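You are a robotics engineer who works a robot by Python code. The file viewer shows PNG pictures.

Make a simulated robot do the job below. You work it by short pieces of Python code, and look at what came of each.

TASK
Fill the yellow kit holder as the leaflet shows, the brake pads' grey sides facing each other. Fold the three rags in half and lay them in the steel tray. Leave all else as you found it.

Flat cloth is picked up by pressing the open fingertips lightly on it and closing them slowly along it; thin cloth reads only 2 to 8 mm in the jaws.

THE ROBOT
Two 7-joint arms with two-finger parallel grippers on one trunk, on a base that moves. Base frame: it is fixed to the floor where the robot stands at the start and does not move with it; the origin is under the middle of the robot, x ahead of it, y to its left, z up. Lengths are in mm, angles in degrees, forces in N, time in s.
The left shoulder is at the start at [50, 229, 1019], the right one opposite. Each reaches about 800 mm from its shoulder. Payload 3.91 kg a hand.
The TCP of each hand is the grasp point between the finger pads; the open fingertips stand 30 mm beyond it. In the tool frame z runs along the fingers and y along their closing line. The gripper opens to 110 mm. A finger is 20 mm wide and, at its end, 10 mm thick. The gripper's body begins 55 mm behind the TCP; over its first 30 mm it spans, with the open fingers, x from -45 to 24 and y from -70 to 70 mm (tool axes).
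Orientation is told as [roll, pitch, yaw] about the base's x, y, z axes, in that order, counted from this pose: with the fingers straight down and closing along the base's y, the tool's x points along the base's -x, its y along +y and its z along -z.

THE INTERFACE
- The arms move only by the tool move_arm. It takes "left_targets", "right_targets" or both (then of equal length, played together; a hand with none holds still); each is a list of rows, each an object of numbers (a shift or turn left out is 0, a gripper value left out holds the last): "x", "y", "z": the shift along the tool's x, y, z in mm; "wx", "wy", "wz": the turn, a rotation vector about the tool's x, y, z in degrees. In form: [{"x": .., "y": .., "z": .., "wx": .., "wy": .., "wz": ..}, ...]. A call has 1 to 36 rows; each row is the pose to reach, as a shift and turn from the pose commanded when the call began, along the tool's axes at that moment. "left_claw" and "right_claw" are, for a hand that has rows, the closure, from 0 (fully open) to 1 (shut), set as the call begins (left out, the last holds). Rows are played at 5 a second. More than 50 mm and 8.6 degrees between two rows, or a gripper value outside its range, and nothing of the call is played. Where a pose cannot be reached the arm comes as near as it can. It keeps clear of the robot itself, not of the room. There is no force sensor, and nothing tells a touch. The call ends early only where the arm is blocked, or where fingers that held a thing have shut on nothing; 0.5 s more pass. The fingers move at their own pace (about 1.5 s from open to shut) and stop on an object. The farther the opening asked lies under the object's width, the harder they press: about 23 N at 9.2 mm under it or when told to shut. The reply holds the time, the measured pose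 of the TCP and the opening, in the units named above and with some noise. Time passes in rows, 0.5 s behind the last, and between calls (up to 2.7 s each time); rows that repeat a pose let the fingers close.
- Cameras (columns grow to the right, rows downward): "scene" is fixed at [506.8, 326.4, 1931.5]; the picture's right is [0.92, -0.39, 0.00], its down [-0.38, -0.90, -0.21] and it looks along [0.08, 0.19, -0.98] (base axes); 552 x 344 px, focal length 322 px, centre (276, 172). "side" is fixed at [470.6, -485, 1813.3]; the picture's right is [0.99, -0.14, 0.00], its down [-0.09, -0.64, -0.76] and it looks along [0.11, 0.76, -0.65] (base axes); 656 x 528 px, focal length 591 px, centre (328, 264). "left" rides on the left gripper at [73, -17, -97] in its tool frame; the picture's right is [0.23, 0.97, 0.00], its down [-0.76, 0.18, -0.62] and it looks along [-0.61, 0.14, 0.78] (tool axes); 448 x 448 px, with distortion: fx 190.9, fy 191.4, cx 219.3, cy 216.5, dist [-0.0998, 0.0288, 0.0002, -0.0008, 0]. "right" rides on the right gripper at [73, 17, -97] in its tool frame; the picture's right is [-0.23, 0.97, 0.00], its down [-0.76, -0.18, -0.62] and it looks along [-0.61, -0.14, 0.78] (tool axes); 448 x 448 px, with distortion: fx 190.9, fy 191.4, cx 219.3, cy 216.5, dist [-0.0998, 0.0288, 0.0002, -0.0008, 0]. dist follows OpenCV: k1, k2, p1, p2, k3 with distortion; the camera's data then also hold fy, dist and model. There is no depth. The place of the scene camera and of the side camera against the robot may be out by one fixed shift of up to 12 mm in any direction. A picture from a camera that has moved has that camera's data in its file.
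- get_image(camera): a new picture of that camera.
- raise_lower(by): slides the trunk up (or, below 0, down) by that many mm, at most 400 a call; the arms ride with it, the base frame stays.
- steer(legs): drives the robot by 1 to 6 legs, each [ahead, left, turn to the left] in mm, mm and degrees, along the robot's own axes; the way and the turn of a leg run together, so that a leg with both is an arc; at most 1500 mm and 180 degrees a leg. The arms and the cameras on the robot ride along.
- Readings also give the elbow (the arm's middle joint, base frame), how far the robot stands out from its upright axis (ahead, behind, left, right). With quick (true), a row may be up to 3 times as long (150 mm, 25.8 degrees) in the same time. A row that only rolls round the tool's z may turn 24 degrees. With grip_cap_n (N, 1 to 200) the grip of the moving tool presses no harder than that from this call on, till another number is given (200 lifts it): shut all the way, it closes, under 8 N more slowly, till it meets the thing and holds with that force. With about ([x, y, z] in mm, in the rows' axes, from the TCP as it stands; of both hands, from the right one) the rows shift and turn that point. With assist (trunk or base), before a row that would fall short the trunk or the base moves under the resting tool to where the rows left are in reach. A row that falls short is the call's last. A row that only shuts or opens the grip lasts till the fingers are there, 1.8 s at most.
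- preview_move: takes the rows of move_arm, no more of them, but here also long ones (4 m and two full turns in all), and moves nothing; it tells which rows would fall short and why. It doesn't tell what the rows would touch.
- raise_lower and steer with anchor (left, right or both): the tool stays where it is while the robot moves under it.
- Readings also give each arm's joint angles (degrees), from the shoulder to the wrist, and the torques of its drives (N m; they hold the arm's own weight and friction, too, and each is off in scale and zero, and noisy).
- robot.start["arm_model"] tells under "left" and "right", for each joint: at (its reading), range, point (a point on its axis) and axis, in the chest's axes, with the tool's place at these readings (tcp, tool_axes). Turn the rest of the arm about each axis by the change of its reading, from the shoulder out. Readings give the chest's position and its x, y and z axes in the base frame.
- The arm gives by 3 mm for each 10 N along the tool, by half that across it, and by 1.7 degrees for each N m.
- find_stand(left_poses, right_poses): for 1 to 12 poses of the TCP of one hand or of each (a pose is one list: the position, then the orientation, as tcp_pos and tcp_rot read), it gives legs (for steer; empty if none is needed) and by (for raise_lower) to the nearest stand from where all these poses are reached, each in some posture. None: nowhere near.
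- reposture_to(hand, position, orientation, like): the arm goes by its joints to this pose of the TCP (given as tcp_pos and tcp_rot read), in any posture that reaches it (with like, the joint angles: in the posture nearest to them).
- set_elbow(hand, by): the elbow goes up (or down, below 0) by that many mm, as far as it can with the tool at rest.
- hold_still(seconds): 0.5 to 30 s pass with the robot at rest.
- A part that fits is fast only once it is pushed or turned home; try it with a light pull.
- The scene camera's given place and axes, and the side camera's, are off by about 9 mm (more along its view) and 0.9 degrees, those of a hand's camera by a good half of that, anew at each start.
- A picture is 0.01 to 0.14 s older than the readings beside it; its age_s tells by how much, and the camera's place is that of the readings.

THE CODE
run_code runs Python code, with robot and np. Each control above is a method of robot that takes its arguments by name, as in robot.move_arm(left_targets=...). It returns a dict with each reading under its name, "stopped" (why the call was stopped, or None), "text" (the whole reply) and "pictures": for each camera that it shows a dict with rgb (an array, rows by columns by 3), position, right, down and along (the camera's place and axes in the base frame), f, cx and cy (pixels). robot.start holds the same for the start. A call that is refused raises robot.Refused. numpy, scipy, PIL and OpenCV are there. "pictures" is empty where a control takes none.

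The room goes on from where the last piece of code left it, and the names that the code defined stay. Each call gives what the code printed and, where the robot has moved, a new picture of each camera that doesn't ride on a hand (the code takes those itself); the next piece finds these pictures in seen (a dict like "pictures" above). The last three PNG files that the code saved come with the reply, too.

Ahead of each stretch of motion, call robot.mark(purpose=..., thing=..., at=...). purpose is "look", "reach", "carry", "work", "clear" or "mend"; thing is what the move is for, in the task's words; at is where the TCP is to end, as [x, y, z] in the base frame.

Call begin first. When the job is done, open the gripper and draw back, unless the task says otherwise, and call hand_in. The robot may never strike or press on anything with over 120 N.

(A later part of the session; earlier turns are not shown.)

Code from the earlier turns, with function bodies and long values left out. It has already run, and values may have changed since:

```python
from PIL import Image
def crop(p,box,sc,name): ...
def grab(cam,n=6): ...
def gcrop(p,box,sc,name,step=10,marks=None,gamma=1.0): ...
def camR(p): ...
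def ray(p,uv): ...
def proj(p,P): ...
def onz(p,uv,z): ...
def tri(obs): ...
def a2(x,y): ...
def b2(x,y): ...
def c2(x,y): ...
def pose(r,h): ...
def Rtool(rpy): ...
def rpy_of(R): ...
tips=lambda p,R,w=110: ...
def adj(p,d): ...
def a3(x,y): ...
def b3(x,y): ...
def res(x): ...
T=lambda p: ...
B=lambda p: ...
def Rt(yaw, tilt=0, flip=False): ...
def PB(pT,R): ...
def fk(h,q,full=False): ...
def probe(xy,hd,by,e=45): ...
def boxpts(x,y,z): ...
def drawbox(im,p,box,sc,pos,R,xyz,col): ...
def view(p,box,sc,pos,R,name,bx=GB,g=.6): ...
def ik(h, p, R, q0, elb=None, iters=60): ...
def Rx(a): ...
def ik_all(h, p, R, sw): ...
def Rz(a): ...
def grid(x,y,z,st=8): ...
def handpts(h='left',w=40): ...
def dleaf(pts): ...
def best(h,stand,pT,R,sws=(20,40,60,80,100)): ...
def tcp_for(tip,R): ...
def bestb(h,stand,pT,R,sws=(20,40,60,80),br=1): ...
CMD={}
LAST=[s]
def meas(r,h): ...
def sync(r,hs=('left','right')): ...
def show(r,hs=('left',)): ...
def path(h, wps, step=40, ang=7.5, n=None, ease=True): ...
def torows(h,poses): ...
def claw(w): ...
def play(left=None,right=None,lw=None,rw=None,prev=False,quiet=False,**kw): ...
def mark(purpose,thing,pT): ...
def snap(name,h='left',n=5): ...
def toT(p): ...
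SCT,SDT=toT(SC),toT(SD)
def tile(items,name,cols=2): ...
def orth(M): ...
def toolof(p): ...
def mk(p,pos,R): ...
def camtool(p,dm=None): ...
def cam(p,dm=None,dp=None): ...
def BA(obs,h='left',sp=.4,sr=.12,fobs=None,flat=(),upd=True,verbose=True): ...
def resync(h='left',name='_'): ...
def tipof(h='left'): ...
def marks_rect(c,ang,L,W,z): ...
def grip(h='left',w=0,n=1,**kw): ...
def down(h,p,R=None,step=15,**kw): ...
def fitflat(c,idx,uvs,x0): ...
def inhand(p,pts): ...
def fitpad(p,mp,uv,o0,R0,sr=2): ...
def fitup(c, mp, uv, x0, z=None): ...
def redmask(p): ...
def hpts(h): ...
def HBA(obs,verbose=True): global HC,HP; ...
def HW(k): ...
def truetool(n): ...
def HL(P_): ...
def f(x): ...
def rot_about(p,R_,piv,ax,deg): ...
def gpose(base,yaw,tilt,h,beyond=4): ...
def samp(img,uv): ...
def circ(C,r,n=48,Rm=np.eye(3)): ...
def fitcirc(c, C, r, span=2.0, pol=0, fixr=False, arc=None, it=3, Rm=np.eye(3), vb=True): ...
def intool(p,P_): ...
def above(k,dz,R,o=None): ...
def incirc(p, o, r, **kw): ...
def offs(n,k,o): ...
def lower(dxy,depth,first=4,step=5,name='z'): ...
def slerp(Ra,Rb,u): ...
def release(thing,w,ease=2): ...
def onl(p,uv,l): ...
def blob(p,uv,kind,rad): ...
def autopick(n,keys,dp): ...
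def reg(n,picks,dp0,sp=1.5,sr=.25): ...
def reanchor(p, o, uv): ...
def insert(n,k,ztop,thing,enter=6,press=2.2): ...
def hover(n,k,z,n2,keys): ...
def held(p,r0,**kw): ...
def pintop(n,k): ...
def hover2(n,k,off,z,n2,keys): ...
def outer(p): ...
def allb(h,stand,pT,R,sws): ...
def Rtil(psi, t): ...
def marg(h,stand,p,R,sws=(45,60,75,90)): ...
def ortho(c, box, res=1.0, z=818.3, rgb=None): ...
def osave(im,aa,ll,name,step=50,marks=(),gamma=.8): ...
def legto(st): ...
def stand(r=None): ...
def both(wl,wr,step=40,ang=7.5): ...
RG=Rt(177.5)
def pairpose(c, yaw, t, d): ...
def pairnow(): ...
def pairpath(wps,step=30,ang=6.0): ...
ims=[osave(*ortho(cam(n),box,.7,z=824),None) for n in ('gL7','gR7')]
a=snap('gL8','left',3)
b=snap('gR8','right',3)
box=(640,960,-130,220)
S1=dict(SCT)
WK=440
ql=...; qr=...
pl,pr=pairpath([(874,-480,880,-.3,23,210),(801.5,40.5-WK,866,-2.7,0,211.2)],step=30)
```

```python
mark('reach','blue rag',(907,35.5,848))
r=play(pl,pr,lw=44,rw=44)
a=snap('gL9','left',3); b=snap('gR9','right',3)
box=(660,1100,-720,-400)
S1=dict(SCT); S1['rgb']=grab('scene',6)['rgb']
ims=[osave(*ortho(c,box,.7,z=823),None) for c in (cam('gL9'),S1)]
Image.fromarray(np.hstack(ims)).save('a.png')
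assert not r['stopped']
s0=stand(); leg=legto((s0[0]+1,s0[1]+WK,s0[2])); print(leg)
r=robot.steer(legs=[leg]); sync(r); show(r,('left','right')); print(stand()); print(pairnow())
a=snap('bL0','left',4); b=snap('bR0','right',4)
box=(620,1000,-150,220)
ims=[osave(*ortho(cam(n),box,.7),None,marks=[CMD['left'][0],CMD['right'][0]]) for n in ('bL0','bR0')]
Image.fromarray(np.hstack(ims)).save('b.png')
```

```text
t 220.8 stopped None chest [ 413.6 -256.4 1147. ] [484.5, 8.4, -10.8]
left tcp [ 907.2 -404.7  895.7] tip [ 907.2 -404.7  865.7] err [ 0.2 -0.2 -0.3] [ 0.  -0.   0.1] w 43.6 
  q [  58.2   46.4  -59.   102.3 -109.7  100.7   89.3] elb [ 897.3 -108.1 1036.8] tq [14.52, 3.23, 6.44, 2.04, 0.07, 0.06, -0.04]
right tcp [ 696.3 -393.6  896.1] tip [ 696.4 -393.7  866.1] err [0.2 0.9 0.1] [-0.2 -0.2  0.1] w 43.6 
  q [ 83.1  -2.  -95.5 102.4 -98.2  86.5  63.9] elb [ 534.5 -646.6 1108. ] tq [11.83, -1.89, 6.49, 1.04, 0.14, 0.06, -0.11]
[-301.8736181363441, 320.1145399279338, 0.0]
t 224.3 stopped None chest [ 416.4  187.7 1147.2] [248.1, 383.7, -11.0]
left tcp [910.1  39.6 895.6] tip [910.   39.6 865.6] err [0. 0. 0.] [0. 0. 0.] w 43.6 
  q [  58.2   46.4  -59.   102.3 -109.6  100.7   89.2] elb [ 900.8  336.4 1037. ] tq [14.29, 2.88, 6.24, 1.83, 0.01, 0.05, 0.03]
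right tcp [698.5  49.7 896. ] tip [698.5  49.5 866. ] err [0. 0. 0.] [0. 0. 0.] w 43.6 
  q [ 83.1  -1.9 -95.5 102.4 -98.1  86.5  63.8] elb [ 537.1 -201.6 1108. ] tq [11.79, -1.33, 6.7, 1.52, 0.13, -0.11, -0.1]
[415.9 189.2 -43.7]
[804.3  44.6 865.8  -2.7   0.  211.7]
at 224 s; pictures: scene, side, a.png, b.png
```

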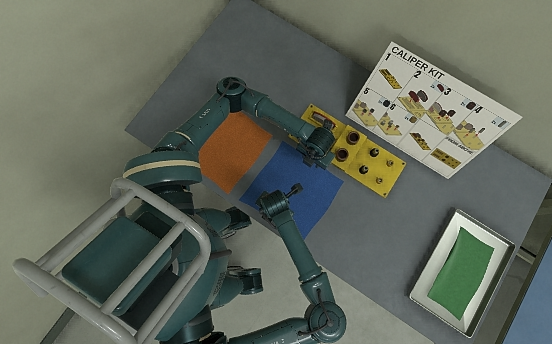

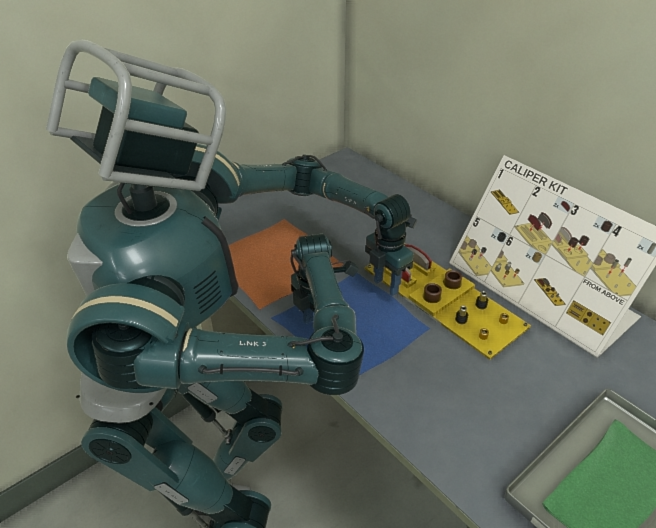

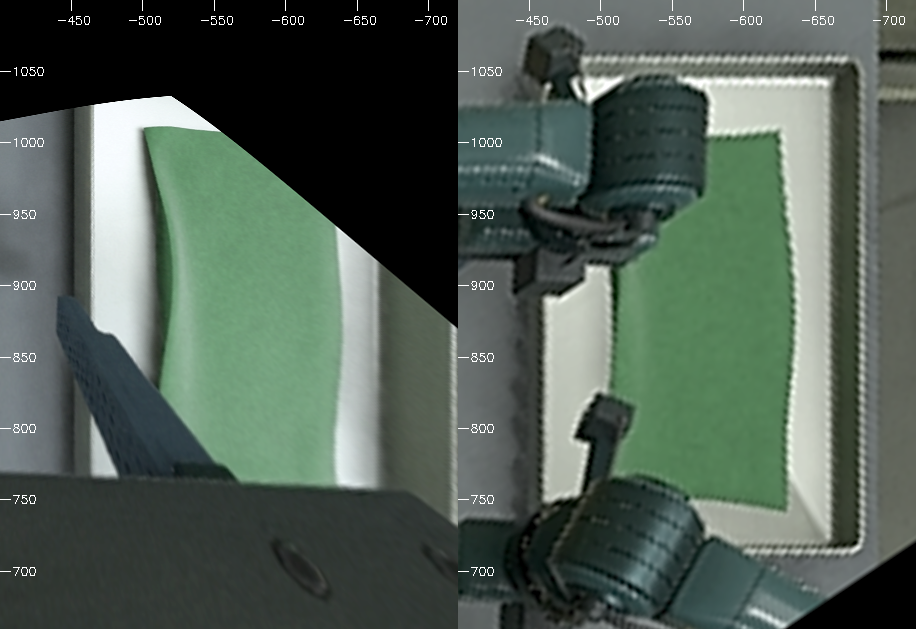

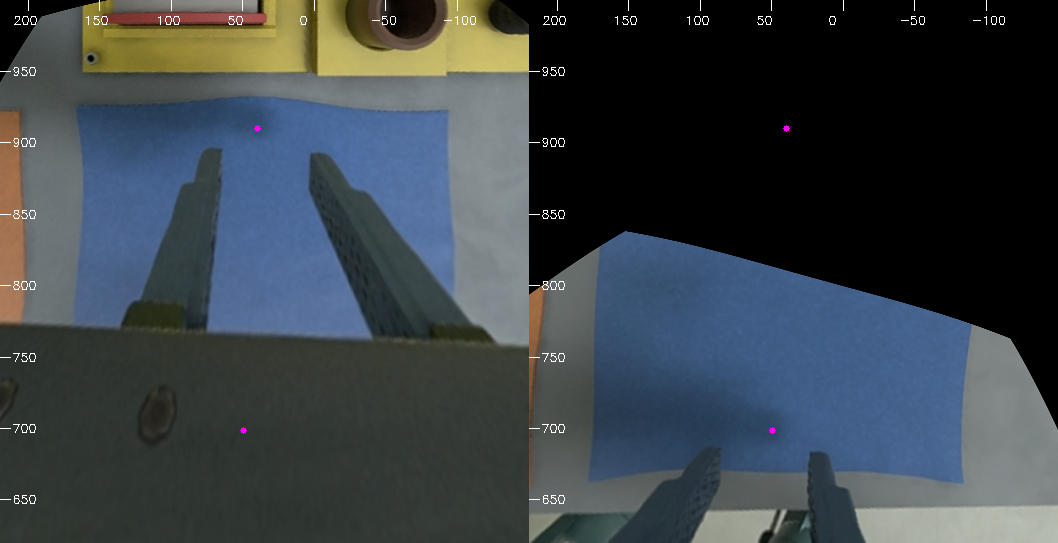

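```python
RB=Rt(177.2)
pl,pr=both([((907,35.7,866),RB),((907,35.7,848.2),RB)],[((695,46.5,866),RB),((695,46.5,848.7),RB)],step=14)
r=play(pl,pr)
a=snap('bL1','left',3); b=snap('bR1','right',3)
tile([(a,(120,90,330,300),3.2),(b,(120,90,330,300),3.2)],'a.png')
```

```text
t 225.6 stopped None chest [ 415.7  188.5 1147.4] [247.9, 383.9, -11.0]
left tcp [907.2  36.  850.6] tip [907.3  36.  820.6] err [0.2 0.3 2.4] [-0.1 -0.1  0.2] w 43.6 
  q [  54.2   45.2  -61.4   99.7 -113.8   95.3   88.3] elb [ 893.5  336.1 1019.8] tq [12.3, 2.85, 4.88, 2.19, 0.05, -0.02, 0.08]
right tcp [695.1  47.1 851.5] tip [695.2  47.  821.5] err [0.1 0.6 2.8] [-0.2 -0.2  0.2] w 43.6 
  q [  79.    -1.4 -100.3  101.  -103.    82.5   63.1] elb [ 532.6 -201.1 1085. ] tq [9.27, -1.73, 3.85, 1.29, -0.05, -0.47, -0.1]
at 226 s; pictures: scene, side, a.png
```

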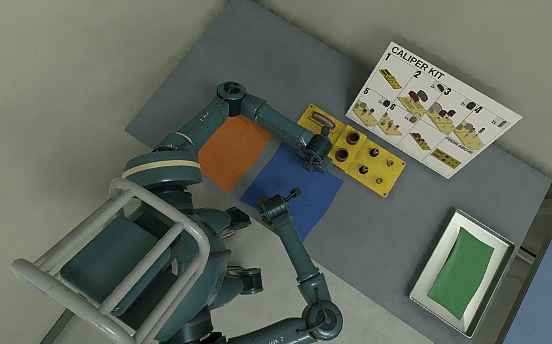

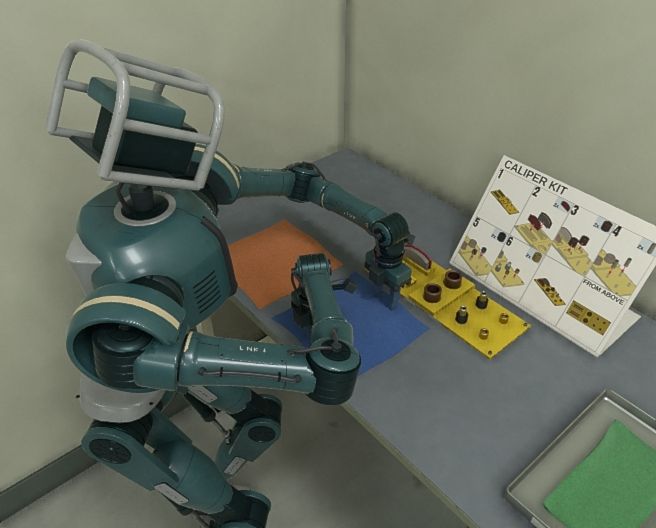

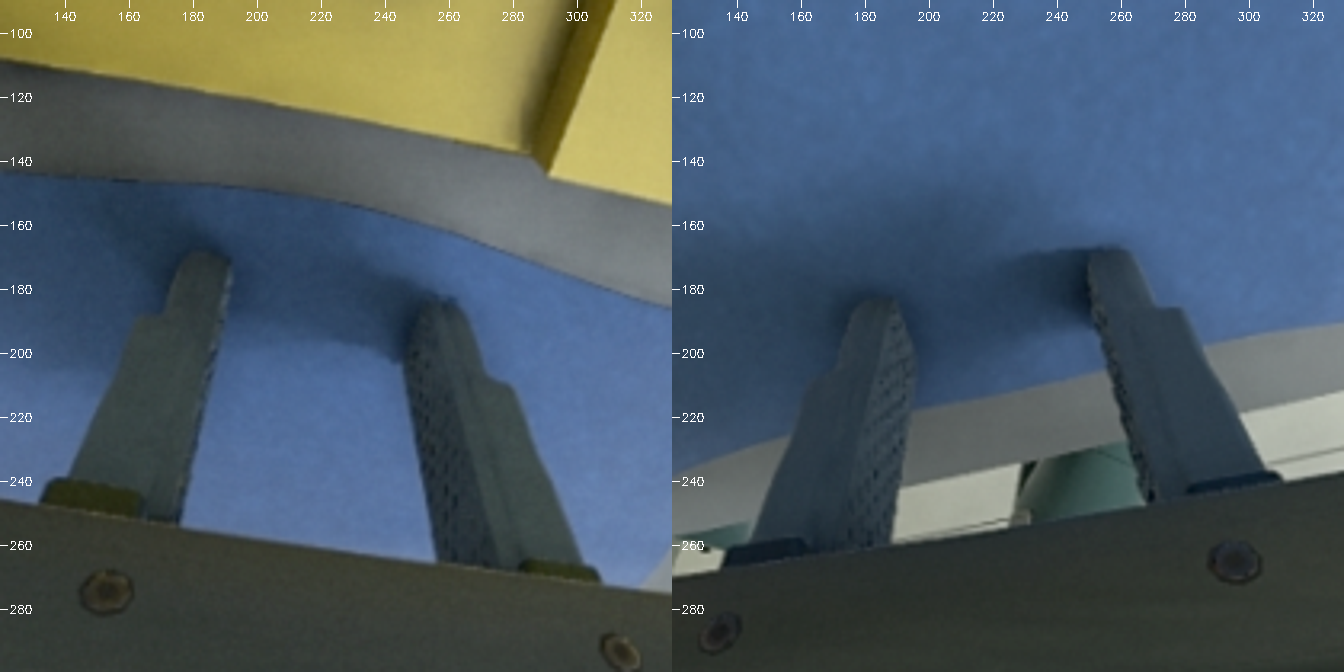

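```python
def pinch(thing):
    mark('work',thing,CMD['left'][0])
    r=play([CMD['left']],[CMD['right']],lw=0,rw=0,grip_cap_n=7.5,quiet=True)
    w=max(r['left_gripper_width'],r['right_gripper_width']); print('w',w)
    if w>14:
        r=robot.hold_still(seconds=float(np.clip((w-14)/12,.5,2.5))); print(r['left_gripper_width'],r['right_gripper_width'])
    return play([CMD['left']],[CMD['right']],lw=0,rw=0,grip_cap_n=22)
r=pinch('blue rag')
a=snap('bL4','left',3); b=snap('bR4','right',3)
tile([(a,(60,60,380,300),2.1),(b,(60,60,380,300),2.1)],'a.png')
box=(620,1000,-150,220)
ims=[osave(*ortho(cam(n),box,.7),None,marks=[CMD['left'][0],CMD['right'][0]]) for n in ('bL4','bR4')]
Image.fromarray(np.hstack(ims)).save('b.png')
```

```text
w 2.6
t 230.5 stopped None chest [ 415.9  188.5 1147.1] [247.9, 383.9, -11.0]
left tcp [906.1  35.6 850.7] tip [906.2  35.5 820.7] err [-0.9 -0.1  2.5] [-0.1 -0.2 -0.3] w 2.3 
  q [  54.3   45.1  -61.5   99.9 -113.9   95.4   88.1] elb [ 893.   335.1 1019.9] tq [12.61, 3.54, 5.27, 1.55, -0.25, 0.03, 0.04]
right tcp [695.5  47.2 851.5] tip [695.7  47.3 821.5] err [0.5 0.7 2.8] [ 0.2 -0.4  0.3] w 2.6 
  q [  79.    -1.2 -100.2  101.2 -103.1   82.3   63.1] elb [ 531.6 -202.8 1084.1] tq [9.31, -1.24, 3.31, 1.77, 0.31, 0.05, -0.07]
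at 231 s; pictures: scene, side, a.png, b.png
```

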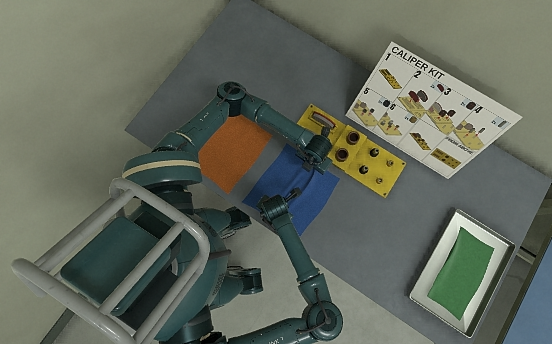

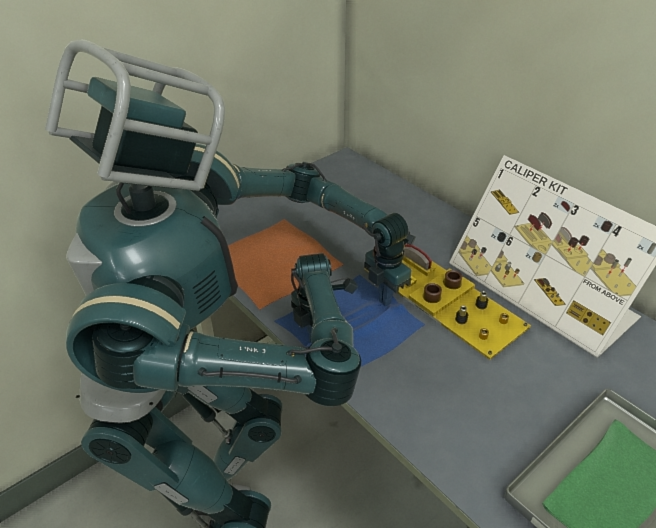

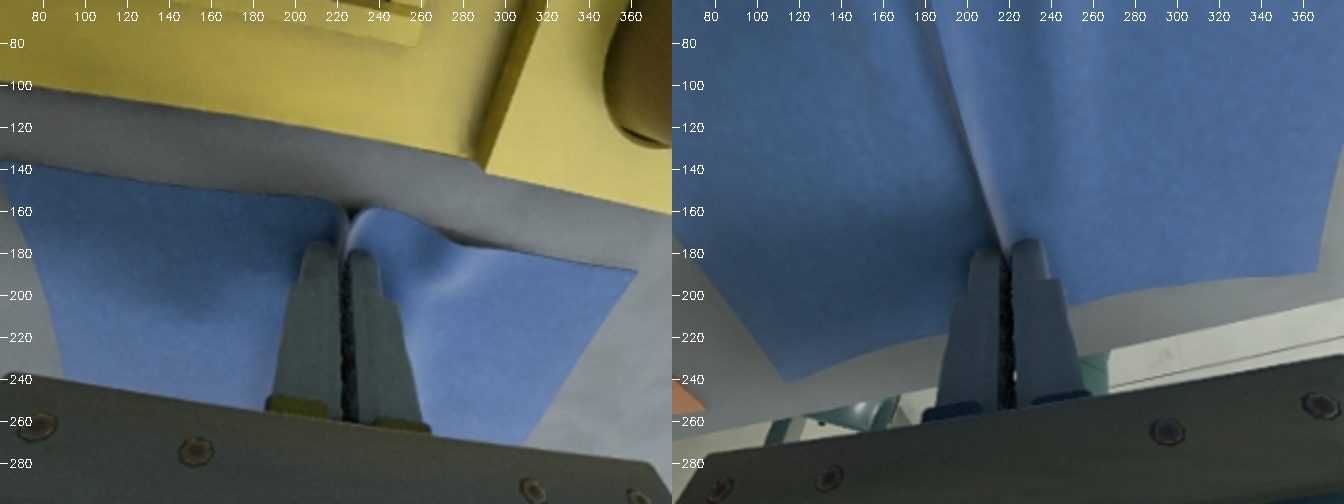

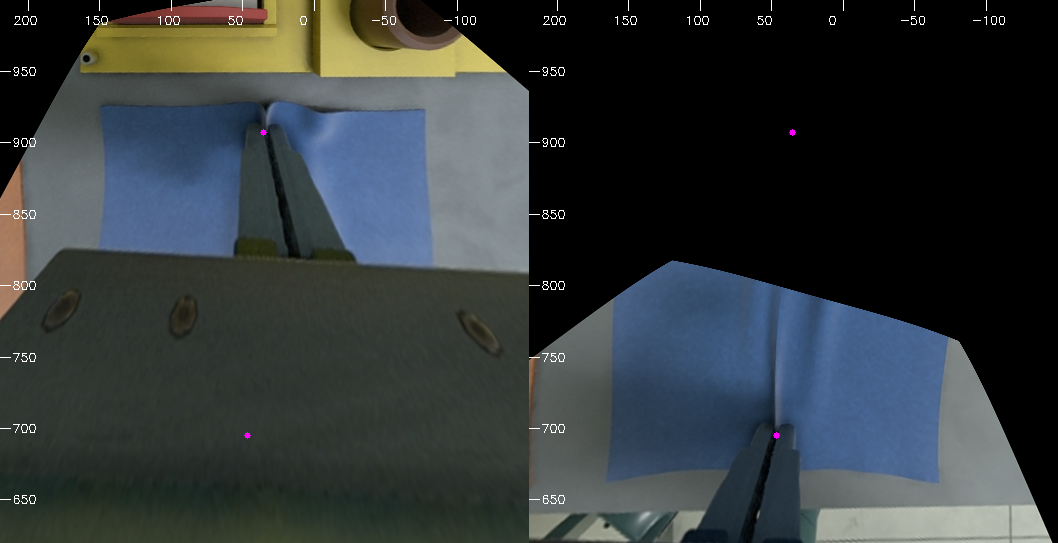

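```python
print(pairnow())
pl,pr=pairpath([(801,36,900,-2.6,3,211.5),(805,-30,985,-2,11,211),(835,-140,1012,-1,19,210.5),(880,-197,1012,0,22,210)],step=30)
print(len(pl)); r=play(pl,pr,prev=True); assert 'every row' in r['text']
mark('work','blue rag',pl[-1][0])
r=play(pl,pr)
a=snap('bL5','left',2); b=snap('bR5','right',2)
tile([(a,(0,0,448,320),1.5),(b,(0,0,448,320),1.5)],'a.png')
```

```text
[801.   41.1 818.5  -2.9  -0.  212.3]
14
every row is in reach
t 233.8 stopped None chest [ 416.1  188.2 1146.2] [247.9, 383.9, -11.0]
left tcp [ 983.8 -185.4 1040.3] tip [ 983.9 -196.6 1012.5] err [-1.2  0.4  0.5] [ 0.1 -0.2 -0.2] w 2.3 
  q [  85.1   13.9  -58.    46.4 -108.7   87.5   71.4] elb [ 870.9  151.  1130.8] tq [20.3, 1.92, 4.22, 2.88, -0.2, -0.41, 0.09]
right tcp [ 774.9 -186.1 1040. ] tip [ 774.8 -197.2 1012.2] err [-0.1 -0.3  0.2] [0.1 0.1 0. ] w 2.3 
  q [105.5   7.  -98.2  78.8 -93.3  96.8  25.8] elb [ 498.9 -231.6 1226. ] tq [15.44, 1.34, 5.52, -0.87, -0.24, 0.34, -0.07]
at 234 s; pictures: scene, side, a.png
```

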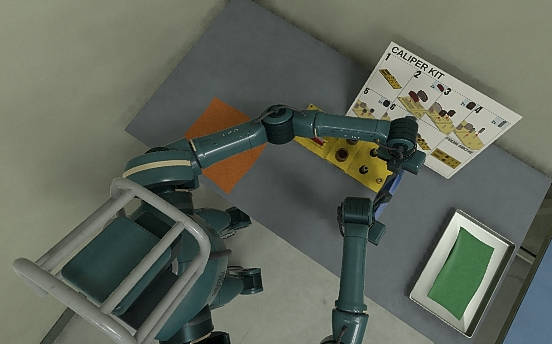

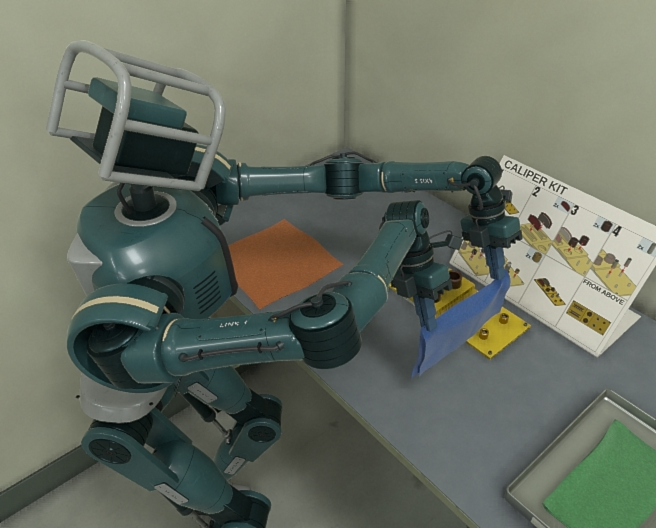

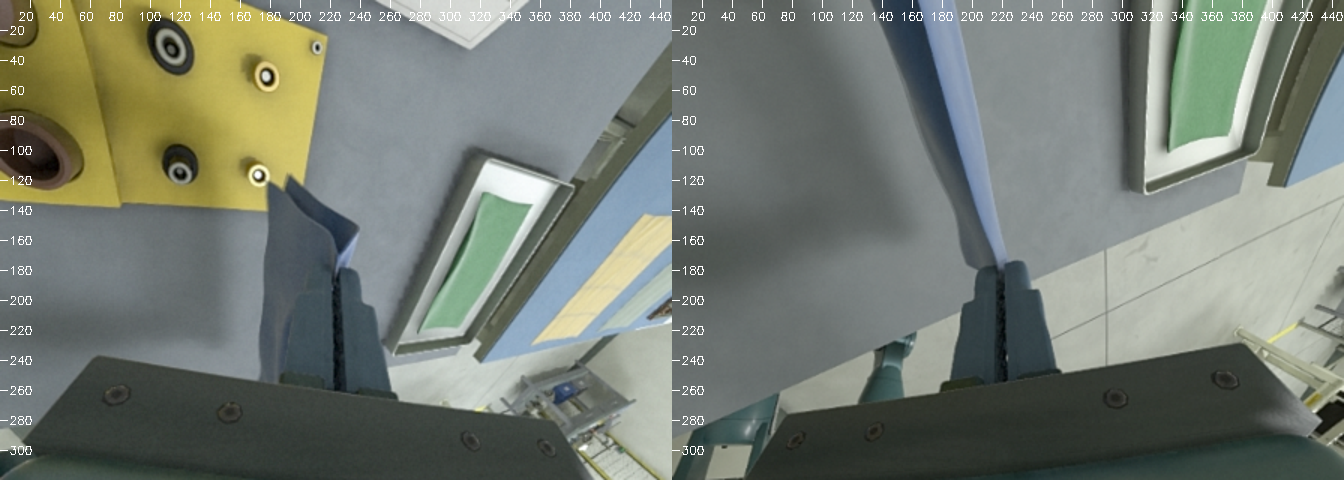

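```python
mark('carry','blue rag',(986,-630,1040))
s0=stand(); leg=legto((s0[0]+1,s0[1]-441,s0[2])); print(leg)
r=robot.steer(legs=[leg]); sync(r); show(r,('left','right')); print(stand()); print(pairnow())
a=snap('bL6','left',3); b=snap('bR6','right',3)
tile([(a,(0,0,448,320),1.5),(b,(0,0,448,320),1.5)],'a.png')
box=(660,1100,-720,-400)
ims=[osave(*ortho(cam(n),box,.7,z=825),None,marks=[CMD['left'][0],CMD['right'][0]]) for n in ('bL6','bR6')]
Image.fromarray(np.hstack(ims)).save('b.png')
```

```text
[305.1265735362279, -318.40190659297394, 0.0]
t 237.8 stopped None chest [ 415.  -247.9 1146.2] [482.2, 12.9, -11.1]
left tcp [ 982.  -622.4 1039.7] tip [ 982.1 -633.5 1011.9] err [0. 0. 0.] [0. 0. 0.] w 2.3 
  q [  85.1   14.   -58.    46.5 -108.7   87.5   71.5] elb [ 869. -286. 1131.] tq [20.09, 1.7, 4.66, 2.82, -0.09, -0.34, 0.0]
right tcp [ 773.2 -622.4 1039.9] tip [ 773.1 -633.6 1012.1] err [0. 0. 0.] [0. 0. 0.] w 2.3 
  q [105.5   7.  -98.2  78.7 -93.3  96.8  25.9] elb [ 495.9 -668.1 1226.1] tq [15.61, 0.51, 5.55, -0.86, -0.23, 0.46, -0.06]
[ 413.  -249.3  -43.8]
[ 877.6 -633.6 1012.     0.    21.9  208.9]
at 239 s; pictures: scene, side, a.png, b.png
```

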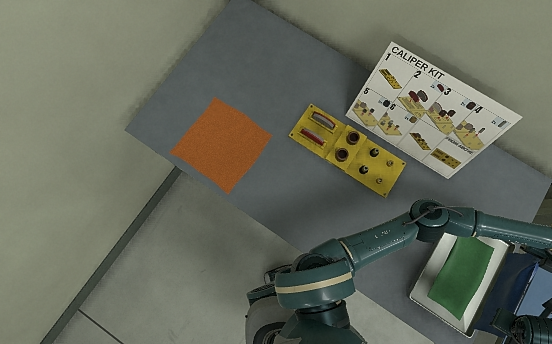

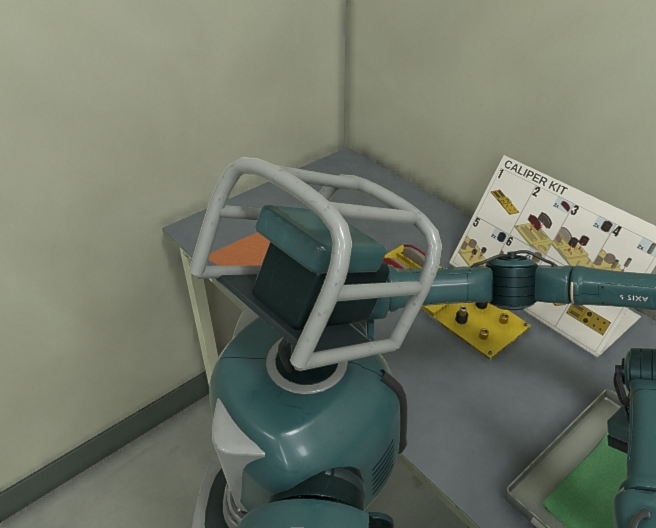

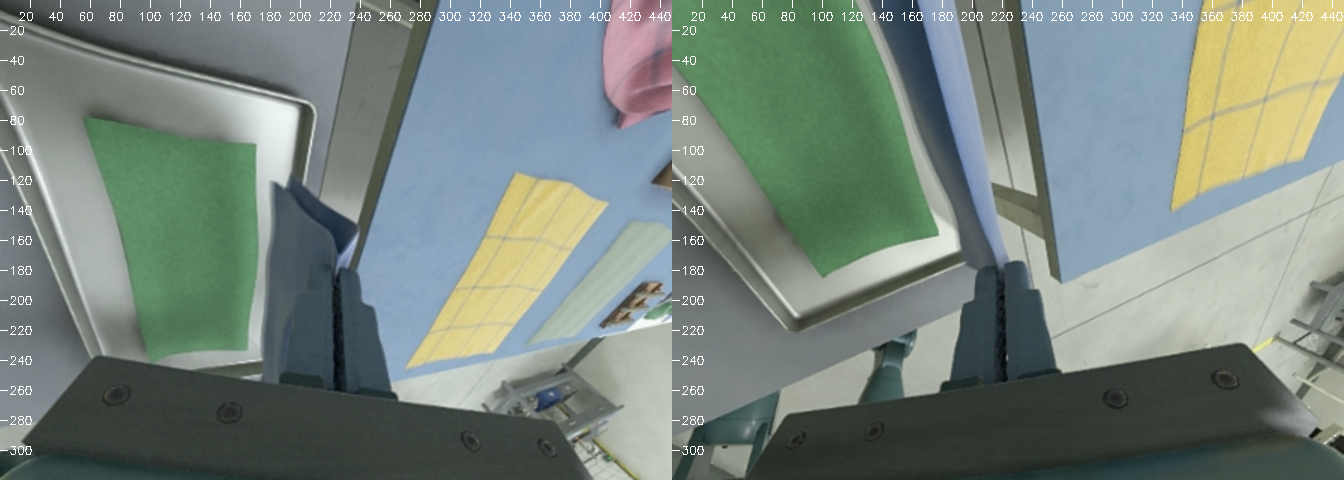

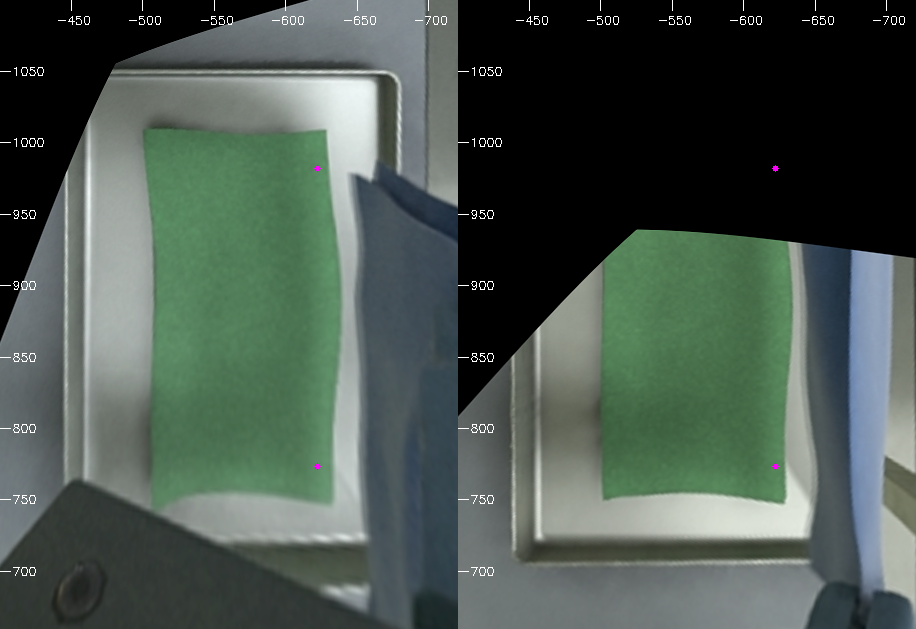

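```python
pl,pr=pairpath([(881,-632,963,0,23,209.8),(882,-608,927,0,25,209.8),(882,-541,864,0,29,209.8),(882,-511,843,0,30,209.8)],step=17)
print(len(pl)); r=play(pl,pr,prev=True); assert 'every row' in r['text']
mark('carry','blue rag',pl[-1][0])
r=play(pl,pr)
a=snap('bL7','left',3); b=snap('bR7','right',3)
tile([(a,(100,0,400,260),2.2),(b,(100,0,400,260),2.2)],'a.png')
box=(660,1100,-720,-400)
ims=[osave(*ortho(cam(n),box,.7,z=829),None) for n in ('bL7','bR7')]
Image.fromarray(np.hstack(ims)).save('b.png')
```

```text
15
every row is in reach
t 243.0 stopped None chest [ 414.8 -248.2 1146.3] [482.3, 12.7, -11.1]
left tcp [ 986.1 -495.9  869.5] tip [ 986.  -510.9  843.5] err [-0.8  0.1  0.5] [ 0.   0.2 -0.1] w 2.3 
  q [  54.7   42.3  -55.4   82.5 -108.    66.1   73.5] elb [ 891.2 -116.1 1016.9] tq [15.55, 4.4, 6.91, 3.12, 0.01, -0.39, 0.07]
right tcp [ 776.9 -496.1  868.9] tip [ 776.9 -511.1  842.9] err [-0.2 -0.1 -0.1] [ 0.2 -0.1  0. ] w 2.3 
  q [  89.3  -12.7 -110.6   78.  -106.4   92.2   49.5] elb [ 567.  -592.3 1136. ] tq [13.63, -0.36, 5.31, 0.63, -0.15, 0.35, -0.14]
at 243 s; pictures: scene, side, a.png, b.png
```

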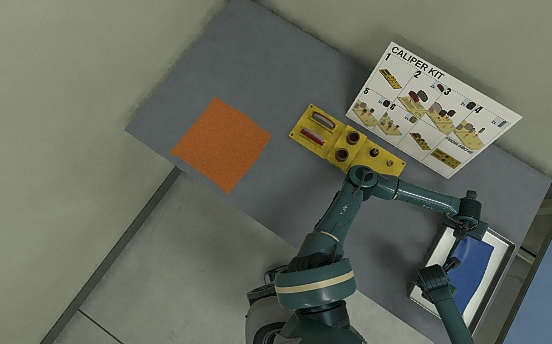

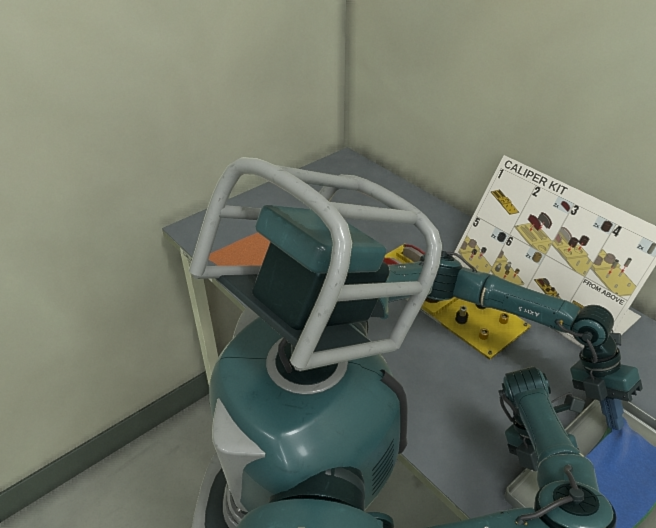

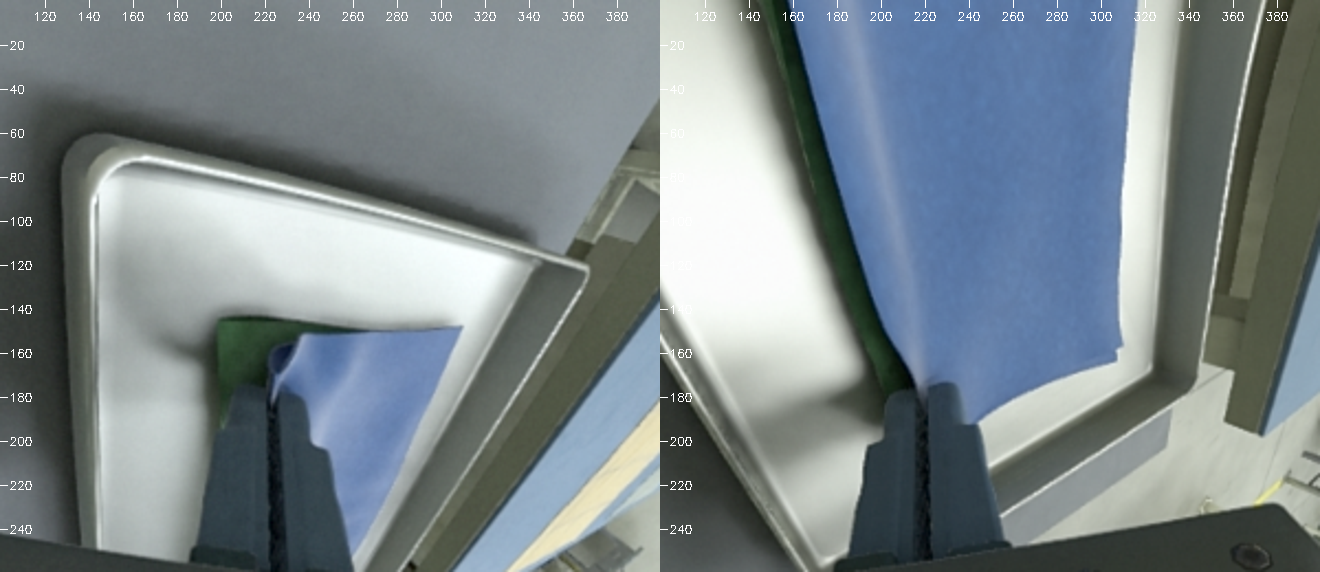

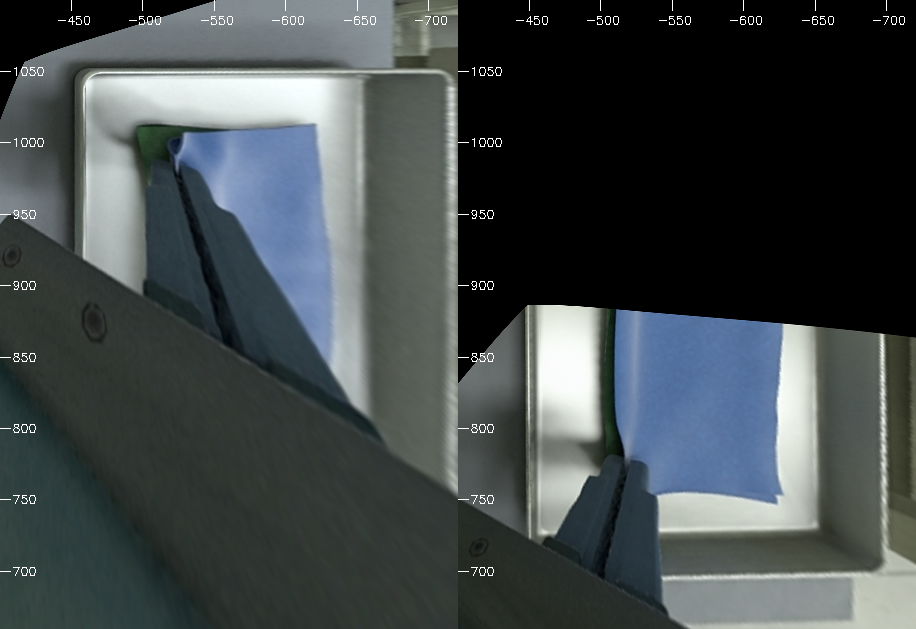

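```python
pl,pr=pairpath([(882,-495,851,0,30,209.8)],step=9)
mark('clear','blue rag',pl[-1][0])
r=play([CMD['left']]+pl,[CMD['right']]+pr,lw=20,rw=20)
a=snap('bL8','left',3); b=snap('bR8','right',3)
tile([(a,(100,60,380,280),2.4),(b,(100,60,380,280),2.4)],'a.png')
for st in [(430,30,1147,25),(430,30,1147,15),(440,60,1147,12),(430,0,1147,20)]:
    print(st)
    for h,a_,l in(('left',797,445),('right',792,232)):
        for z in (848,945,1040):
            print('  ',h,z,bestb(h,st,(a_,l,z),Rt(269),(60,90) if h=='left' else (85,100)))
```

```text
t 244.4 stopped None chest [ 414.8 -248.  1146.2] [482.3, 12.7, -11.1]
left tcp [ 986.5 -480.1  877.7] tip [ 986.4 -495.1  851.7] err [-0.4 -0.1  0.7] [-0.1  0.1 -0.1] w 20.5 
  q [  54.1   45.3  -54.5   85.6 -106.9   66.7   73.8] elb [ 892.9 -100.5 1021.1] tq [14.93, 3.62, 6.65, 3.2, 0.06, -0.27, 0.08]
right tcp [ 776.8 -480.3  877.3] tip [ 776.9 -495.2  851.3] err [-0.3 -0.3  0.3] [ 0.2 -0.1  0. ] w 20.5 
  q [  89.9  -14.4 -109.6   78.1 -105.4   93.6   50.7] elb [ 571.4 -583.6 1139. ] tq [13.28, -0.48, 5.18, -0.32, -0.29, 0.37, -0.14]
(430, 30, 1147, 25)
   left 848 [(60, 15, [52, 35, -53, 87, -121, 100, 103], [504, 499, 996]), (90, 35, [77, 42, -90, 87, -99, 80, 110], [514, 532, 1091])]
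   left 945 [(60, 5, [63, 36, -52, 90, -113, 110, 107], [520, 513, 1040]), (90, 26, [89, 43, -90, 90, -91, 89, 111], [512, 539, 1141])]
   left 1040 [(60, -3, [75, 35, -52, 88, -105, 118, 109], [540, 518, 1092]), (90, 18, [100, 42, -90, 88, -83, 97, 110], [513, 535, 1190])]
   right 848 [(85, 31, [77, 10, -94, 90, -103, 84, 17], [858, -59, 1074]), (100, 31, [87, 8, -106, 90, -93, 73, 19], [862, -47, 1125])]
   right 945 [(85, 22, [85, 10, -87, 94, -95, 93, 19], [866, -59, 1123]), (100, 33, [96, 10, -99, 94, -84, 82, 19], [865, -57, 1177])]
   right 1040 [(85, 14, [94, 9, -80, 92, -86, 101, 19], [864, -54, 1172]), (100, 25, [105, 10, -92, 92, -76, 90, 17], [857, -61, 1225])]
(430, 30, 1147, 15)
   left 848 [(60, 13, [39, 47, -39, 97, -121, 102, 106], [509, 514, 986]), (90, 34, [71, 58, -85, 97, -101, 81, 114], [521, 552, 1091])]
   left 945 [(60, 3, [52, 50, -40, 101, -111, 112, 110], [529, 530, 1030]), (90, 26, [88, 60, -89, 101, -91, 89, 115], [519, 558, 1141])]
   left 1040 [(60, -5, [68, 50, -44, 99, -101, 120, 114], [552, 538, 1083]), (90, 18, [104, 59, -94, 99, -81, 97, 114], [520, 555, 1190])]
   right 848 [(85, 20, [77, -3, -95, 79, -102, 84, 10], [818, -65, 1076]), (100, 18, [86, -5, -106, 79, -91, 74, 11], [822, -55, 1122])]
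   right 945 [(85, 21, [86, -2, -87, 83, -95, 92, 11], [827, -66, 1125]), (100, 20, [95, -3, -98, 83, -84, 82, 11], [825, -64, 1173])]
   right 1040 [(85, 14, [94, -3, -80, 81, -87, 101, 11], [824, -62, 1174]), (100, 20, [104, -3, -91, 81, -76, 91, 10], [818, -67, 1221])]
(440, 60, 1147, 12)
   left 848 [(60, 12, [33, 49, -35, 105, -121, 103, 112], [519, 544, 980]), (90, 34, [69, 62, -84, 105, -103, 81, 121], [536, 585, 1090])]
   left 945 [(60, 2, [46, 52, -35, 109, -110, 113, 117], [543, 560, 1022]), (90, 26, [88, 64, -89, 109, -91, 89, 122], [534, 591, 1141])]
   left 1040 [(60, -6, [64, 53, -40, 107, -97, 121, 122], [570, 568, 1076]), (90, 18, [106, 63, -95, 107, -80, 97, 121], [535, 587, 1190])]
   right 848 [(85, 22, [77, -1, -96, 85, -103, 84, 11], [825, -65, 1075]), (100, 20, [87, -3, -106, 85, -92, 74, 13], [830, -54, 1124])]
   right 945 [(85, 22, [85, -1, -88, 89, -95, 92, 13], [833, -66, 1123]), (100, 22, [96, -1, -98, 89, -84, 82, 13], [832, -63, 1175])]
   right 1040 [(85, 14, [94, -2, -79, 87, -86, 101, 13], [832, -61, 1173]), (100, 22, [104, -1, -90, 87, -76, 90, 11], [825, -67, 1223])]
(430, 0, 1147, 20)
   left 848 [(60, 15, [47, 43, -45, 89, -121, 100, 100], [502, 482, 994]), (90, 35, [74, 51, -87, 89, -100, 80, 107], [510, 517, 1091])]
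   left 945 [(60, 5, [58, 45, -45, 92, -113, 110, 103], [517, 498, 1038]), (90, 26, [88, 53, -90, 92, -91, 89, 108], [507, 523, 1141])]
   left 1040 [(60, -4, [72, 45, -48, 90, -104, 119, 106], [537, 504, 1090]), (90, 18, [102, 52, -92, 90, -82, 97, 107], [509, 520, 1190])]
   right 848 [(85, 21, [77, -2, -94, 77, -102, 83, 11], [827, -64, 1076]), (100, 19, [86, -4, -106, 77, -90, 74, 12], [830, -55, 1121])]
   right 945 [(85, 21, [86, -2, -87, 81, -95, 92, 13], [835, -65, 1125]), (100, 21, [95, -2, -98, 81, -83, 82, 13], [834, -63, 1172])]
   right 1040 [(85, 14, [94, -3, -80, 78, -88, 101, 13], [833, -61, 1174]), (100, 21, [104, -2, -91, 78, -76, 91, 11], [827, -66, 1220])]
at 244 s; pictures: scene, side, a.png
```

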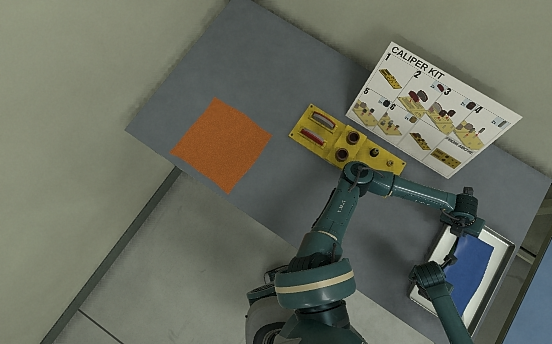

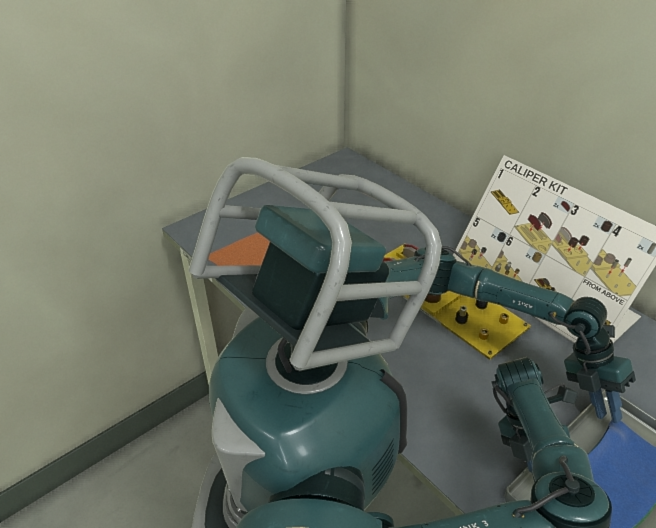

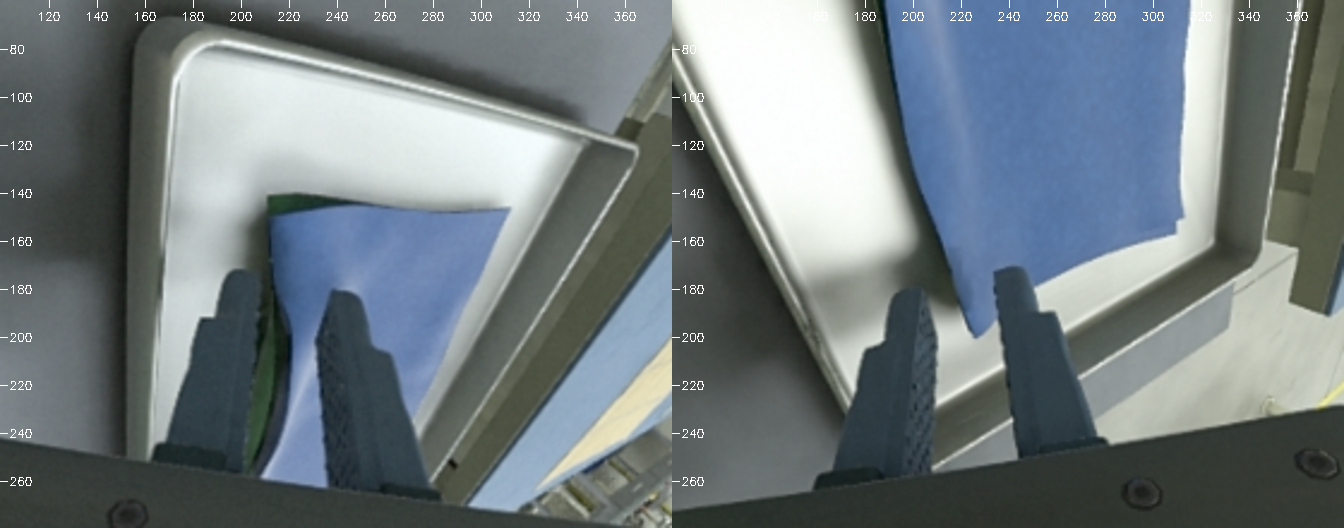

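```python
def chestst(r=None):
    r=r or LAST[0]; c=T(r['chest position']); ax=T(np.array(r['chest axes'][0])); return np.array([c[0],c[1],np.degrees(np.arctan2(ax[1],ax[0]))])
def xfer(w,sa,sb):
    # pair state seen from stand sa -> the same state relative to the trunk at stand sb
    w=np.array(w,float); v=Rz(sb[2]-sa[2])@np.r_[w[:2]-np.array(sa[:2]),0]
    return np.r_[v[:2]+np.array(sb[:2]),w[2],w[3]+sb[2]-sa[2],w[4:]]
SO=np.array([430,15,20.]); s0=chestst(); print(s0)
pre=xfer((794.5,338.5,915,88.7,0,212),SO,s0); print(pre)
pick=xfer((794.5,338.5,820,88.7,0,212),SO,s0)
lift=[xfer((797,335,900,88,3,211.5),SO,s0),xfer((830,290,1000,80,14,211),SO,s0),xfer((905,235,1015,70,22,210),SO,s0)]
print(lift)
ql,qr=pairpath([(876,-482,890,3,22,210),pre,pick]+lift,step=35); print(len(ql))
r=play(ql,qr,prev=True)
for u in np.linspace(0,1,9):
    s=s0+(SO-s0)*u; w=xfer(pre,s0,s); (a_,Ra),(b_,_)=pairpose(w[:3],*w[3:]); w2=xfer(lift[-1],s0,s); (c_,Rc_),_=pairpose(w2[:3],*w2[3:])
    P=c_+handpts('left',5)@Rc_.T
    print(s.round(),a_.round(),b_.round(),'| carry',c_.round(),'leaf',dleaf(P).round(),dleaf(np.array([c_+25*Rc_[:,0]+[0,0,-150]])).round())
```

```text
[ 414.8 -248.   -43.8]
[ 866.  -432.1  915.    24.9    0.   212. ]
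[array([ 864. , -435.8,  900. ,   24.2,    3. ,  211.5]), array([ 838.2, -485.3, 1000. ,   16.2,   14. ,  211. ]), array([ 822. , -576.9, 1015. ,    6.2,   22. ,  210. ])]
20
every row is in reach
[ 415. -248.  -44.] [ 962. -387.  945.] [ 770. -477.  945.] | carry [ 925. -554. 1043.] leaf 266.0 257.0
[ 417. -215.  -36.] [ 978. -277.  945.] [ 800. -392.  945.] | carry [ 965. -448. 1043.] leaf 225.0 171.0
[ 419. -182.  -28.] [ 983. -166.  945.] [ 823. -305.  945.] | carry [ 993. -337. 1043.] leaf 208.0 138.0
[ 420. -149.  -20.] [977. -55. 945.] [ 838. -214.  945.] | carry [1011. -223. 1043.] leaf 201.0 124.0
[ 422. -116.  -12.] [961.  54. 945.] [ 845. -123.  945.] | carry [1018. -107. 1043.] leaf 199.0 120.0
[424. -84.  -4.] [934. 160. 945.] [843. -32. 945.] | carry [1012.    8. 1043.] leaf 203.0 127.0
[426. -51.   4.] [897. 261. 945.] [834.  59. 945.] | carry [ 996.  122. 1043.] leaf 235.0 180.0
[428. -18.  12.] [851. 357. 945.] [817. 147. 945.] | carry [ 968.  232. 1043.] leaf 309.0 279.0
[430.  15.  20.] [797. 444. 945.] [792. 233. 945.] | carry [ 930.  338. 1043.] leaf 402.0 389.0
at 244 s; pictures: scene, side
```

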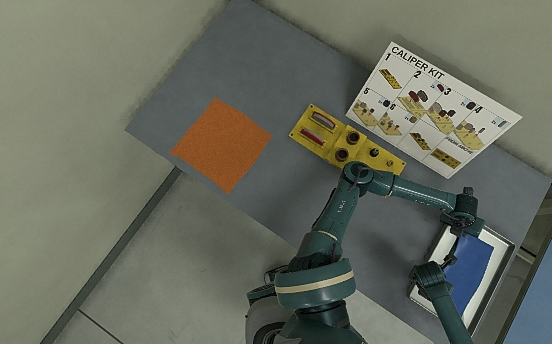

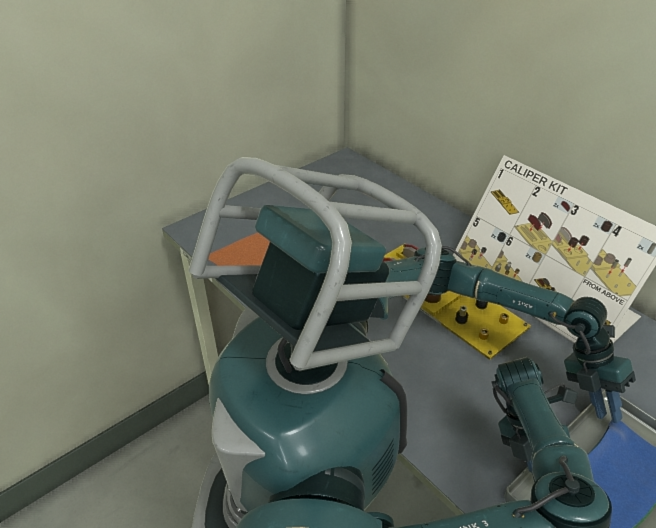

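```python
pl,pr=pairpath([(876,-482,890,3,22,210),pre],step=30)
mark('reach','orange rag',(797,445,848))
r=play(pl,pr,lw=44,rw=44)
a=snap('bL9','left',3); b=snap('bR9','right',3)
tile([(a,(0,0,448,320),1.5),(b,(0,0,448,320),1.5)],'a.png')
box=(660,1100,-720,-400)
S1=dict(SCT); S1['rgb']=grab('scene',6)['rgb']
ims=[osave(*ortho(c,box,.7,z=829),None) for c in (cam('bL9'),cam('bR9'),S1)]
Image.fromarray(np.hstack(ims)).save('b.png')
```

```text
t 246.4 stopped None chest [ 414.7 -248.2 1146.2] [482.3, 12.7, -11.1]
left tcp [ 961.9 -386.9  946.1] tip [ 961.9 -386.8  916.1] err [-0.3  0.5  1.1] [ 0.1  0.  -0.3] w 44.2 
  q [  66.2   48.5  -58.2   94.3 -104.9  104.2  107.9] elb [ 909.1  -99.  1067.8] tq [14.63, 2.53, 6.43, 1.88, -0.03, 0.02, 0.09]
right tcp [ 769.3 -477.   945.6] tip [ 769.4 -477.   915.6] err [-0.6 -0.3  0.6] [ 0.1 -0.2  0.2] w 44.6 
  q [ 90.5   1.2 -92.5  84.7 -89.3  87.4  14.5] elb [ 525.6 -653.8 1148.1] tq [13.84, 0.04, 5.7, 0.86, -0.03, -0.19, -0.01]
at 246 s; pictures: scene, side, a.png, b.png
```

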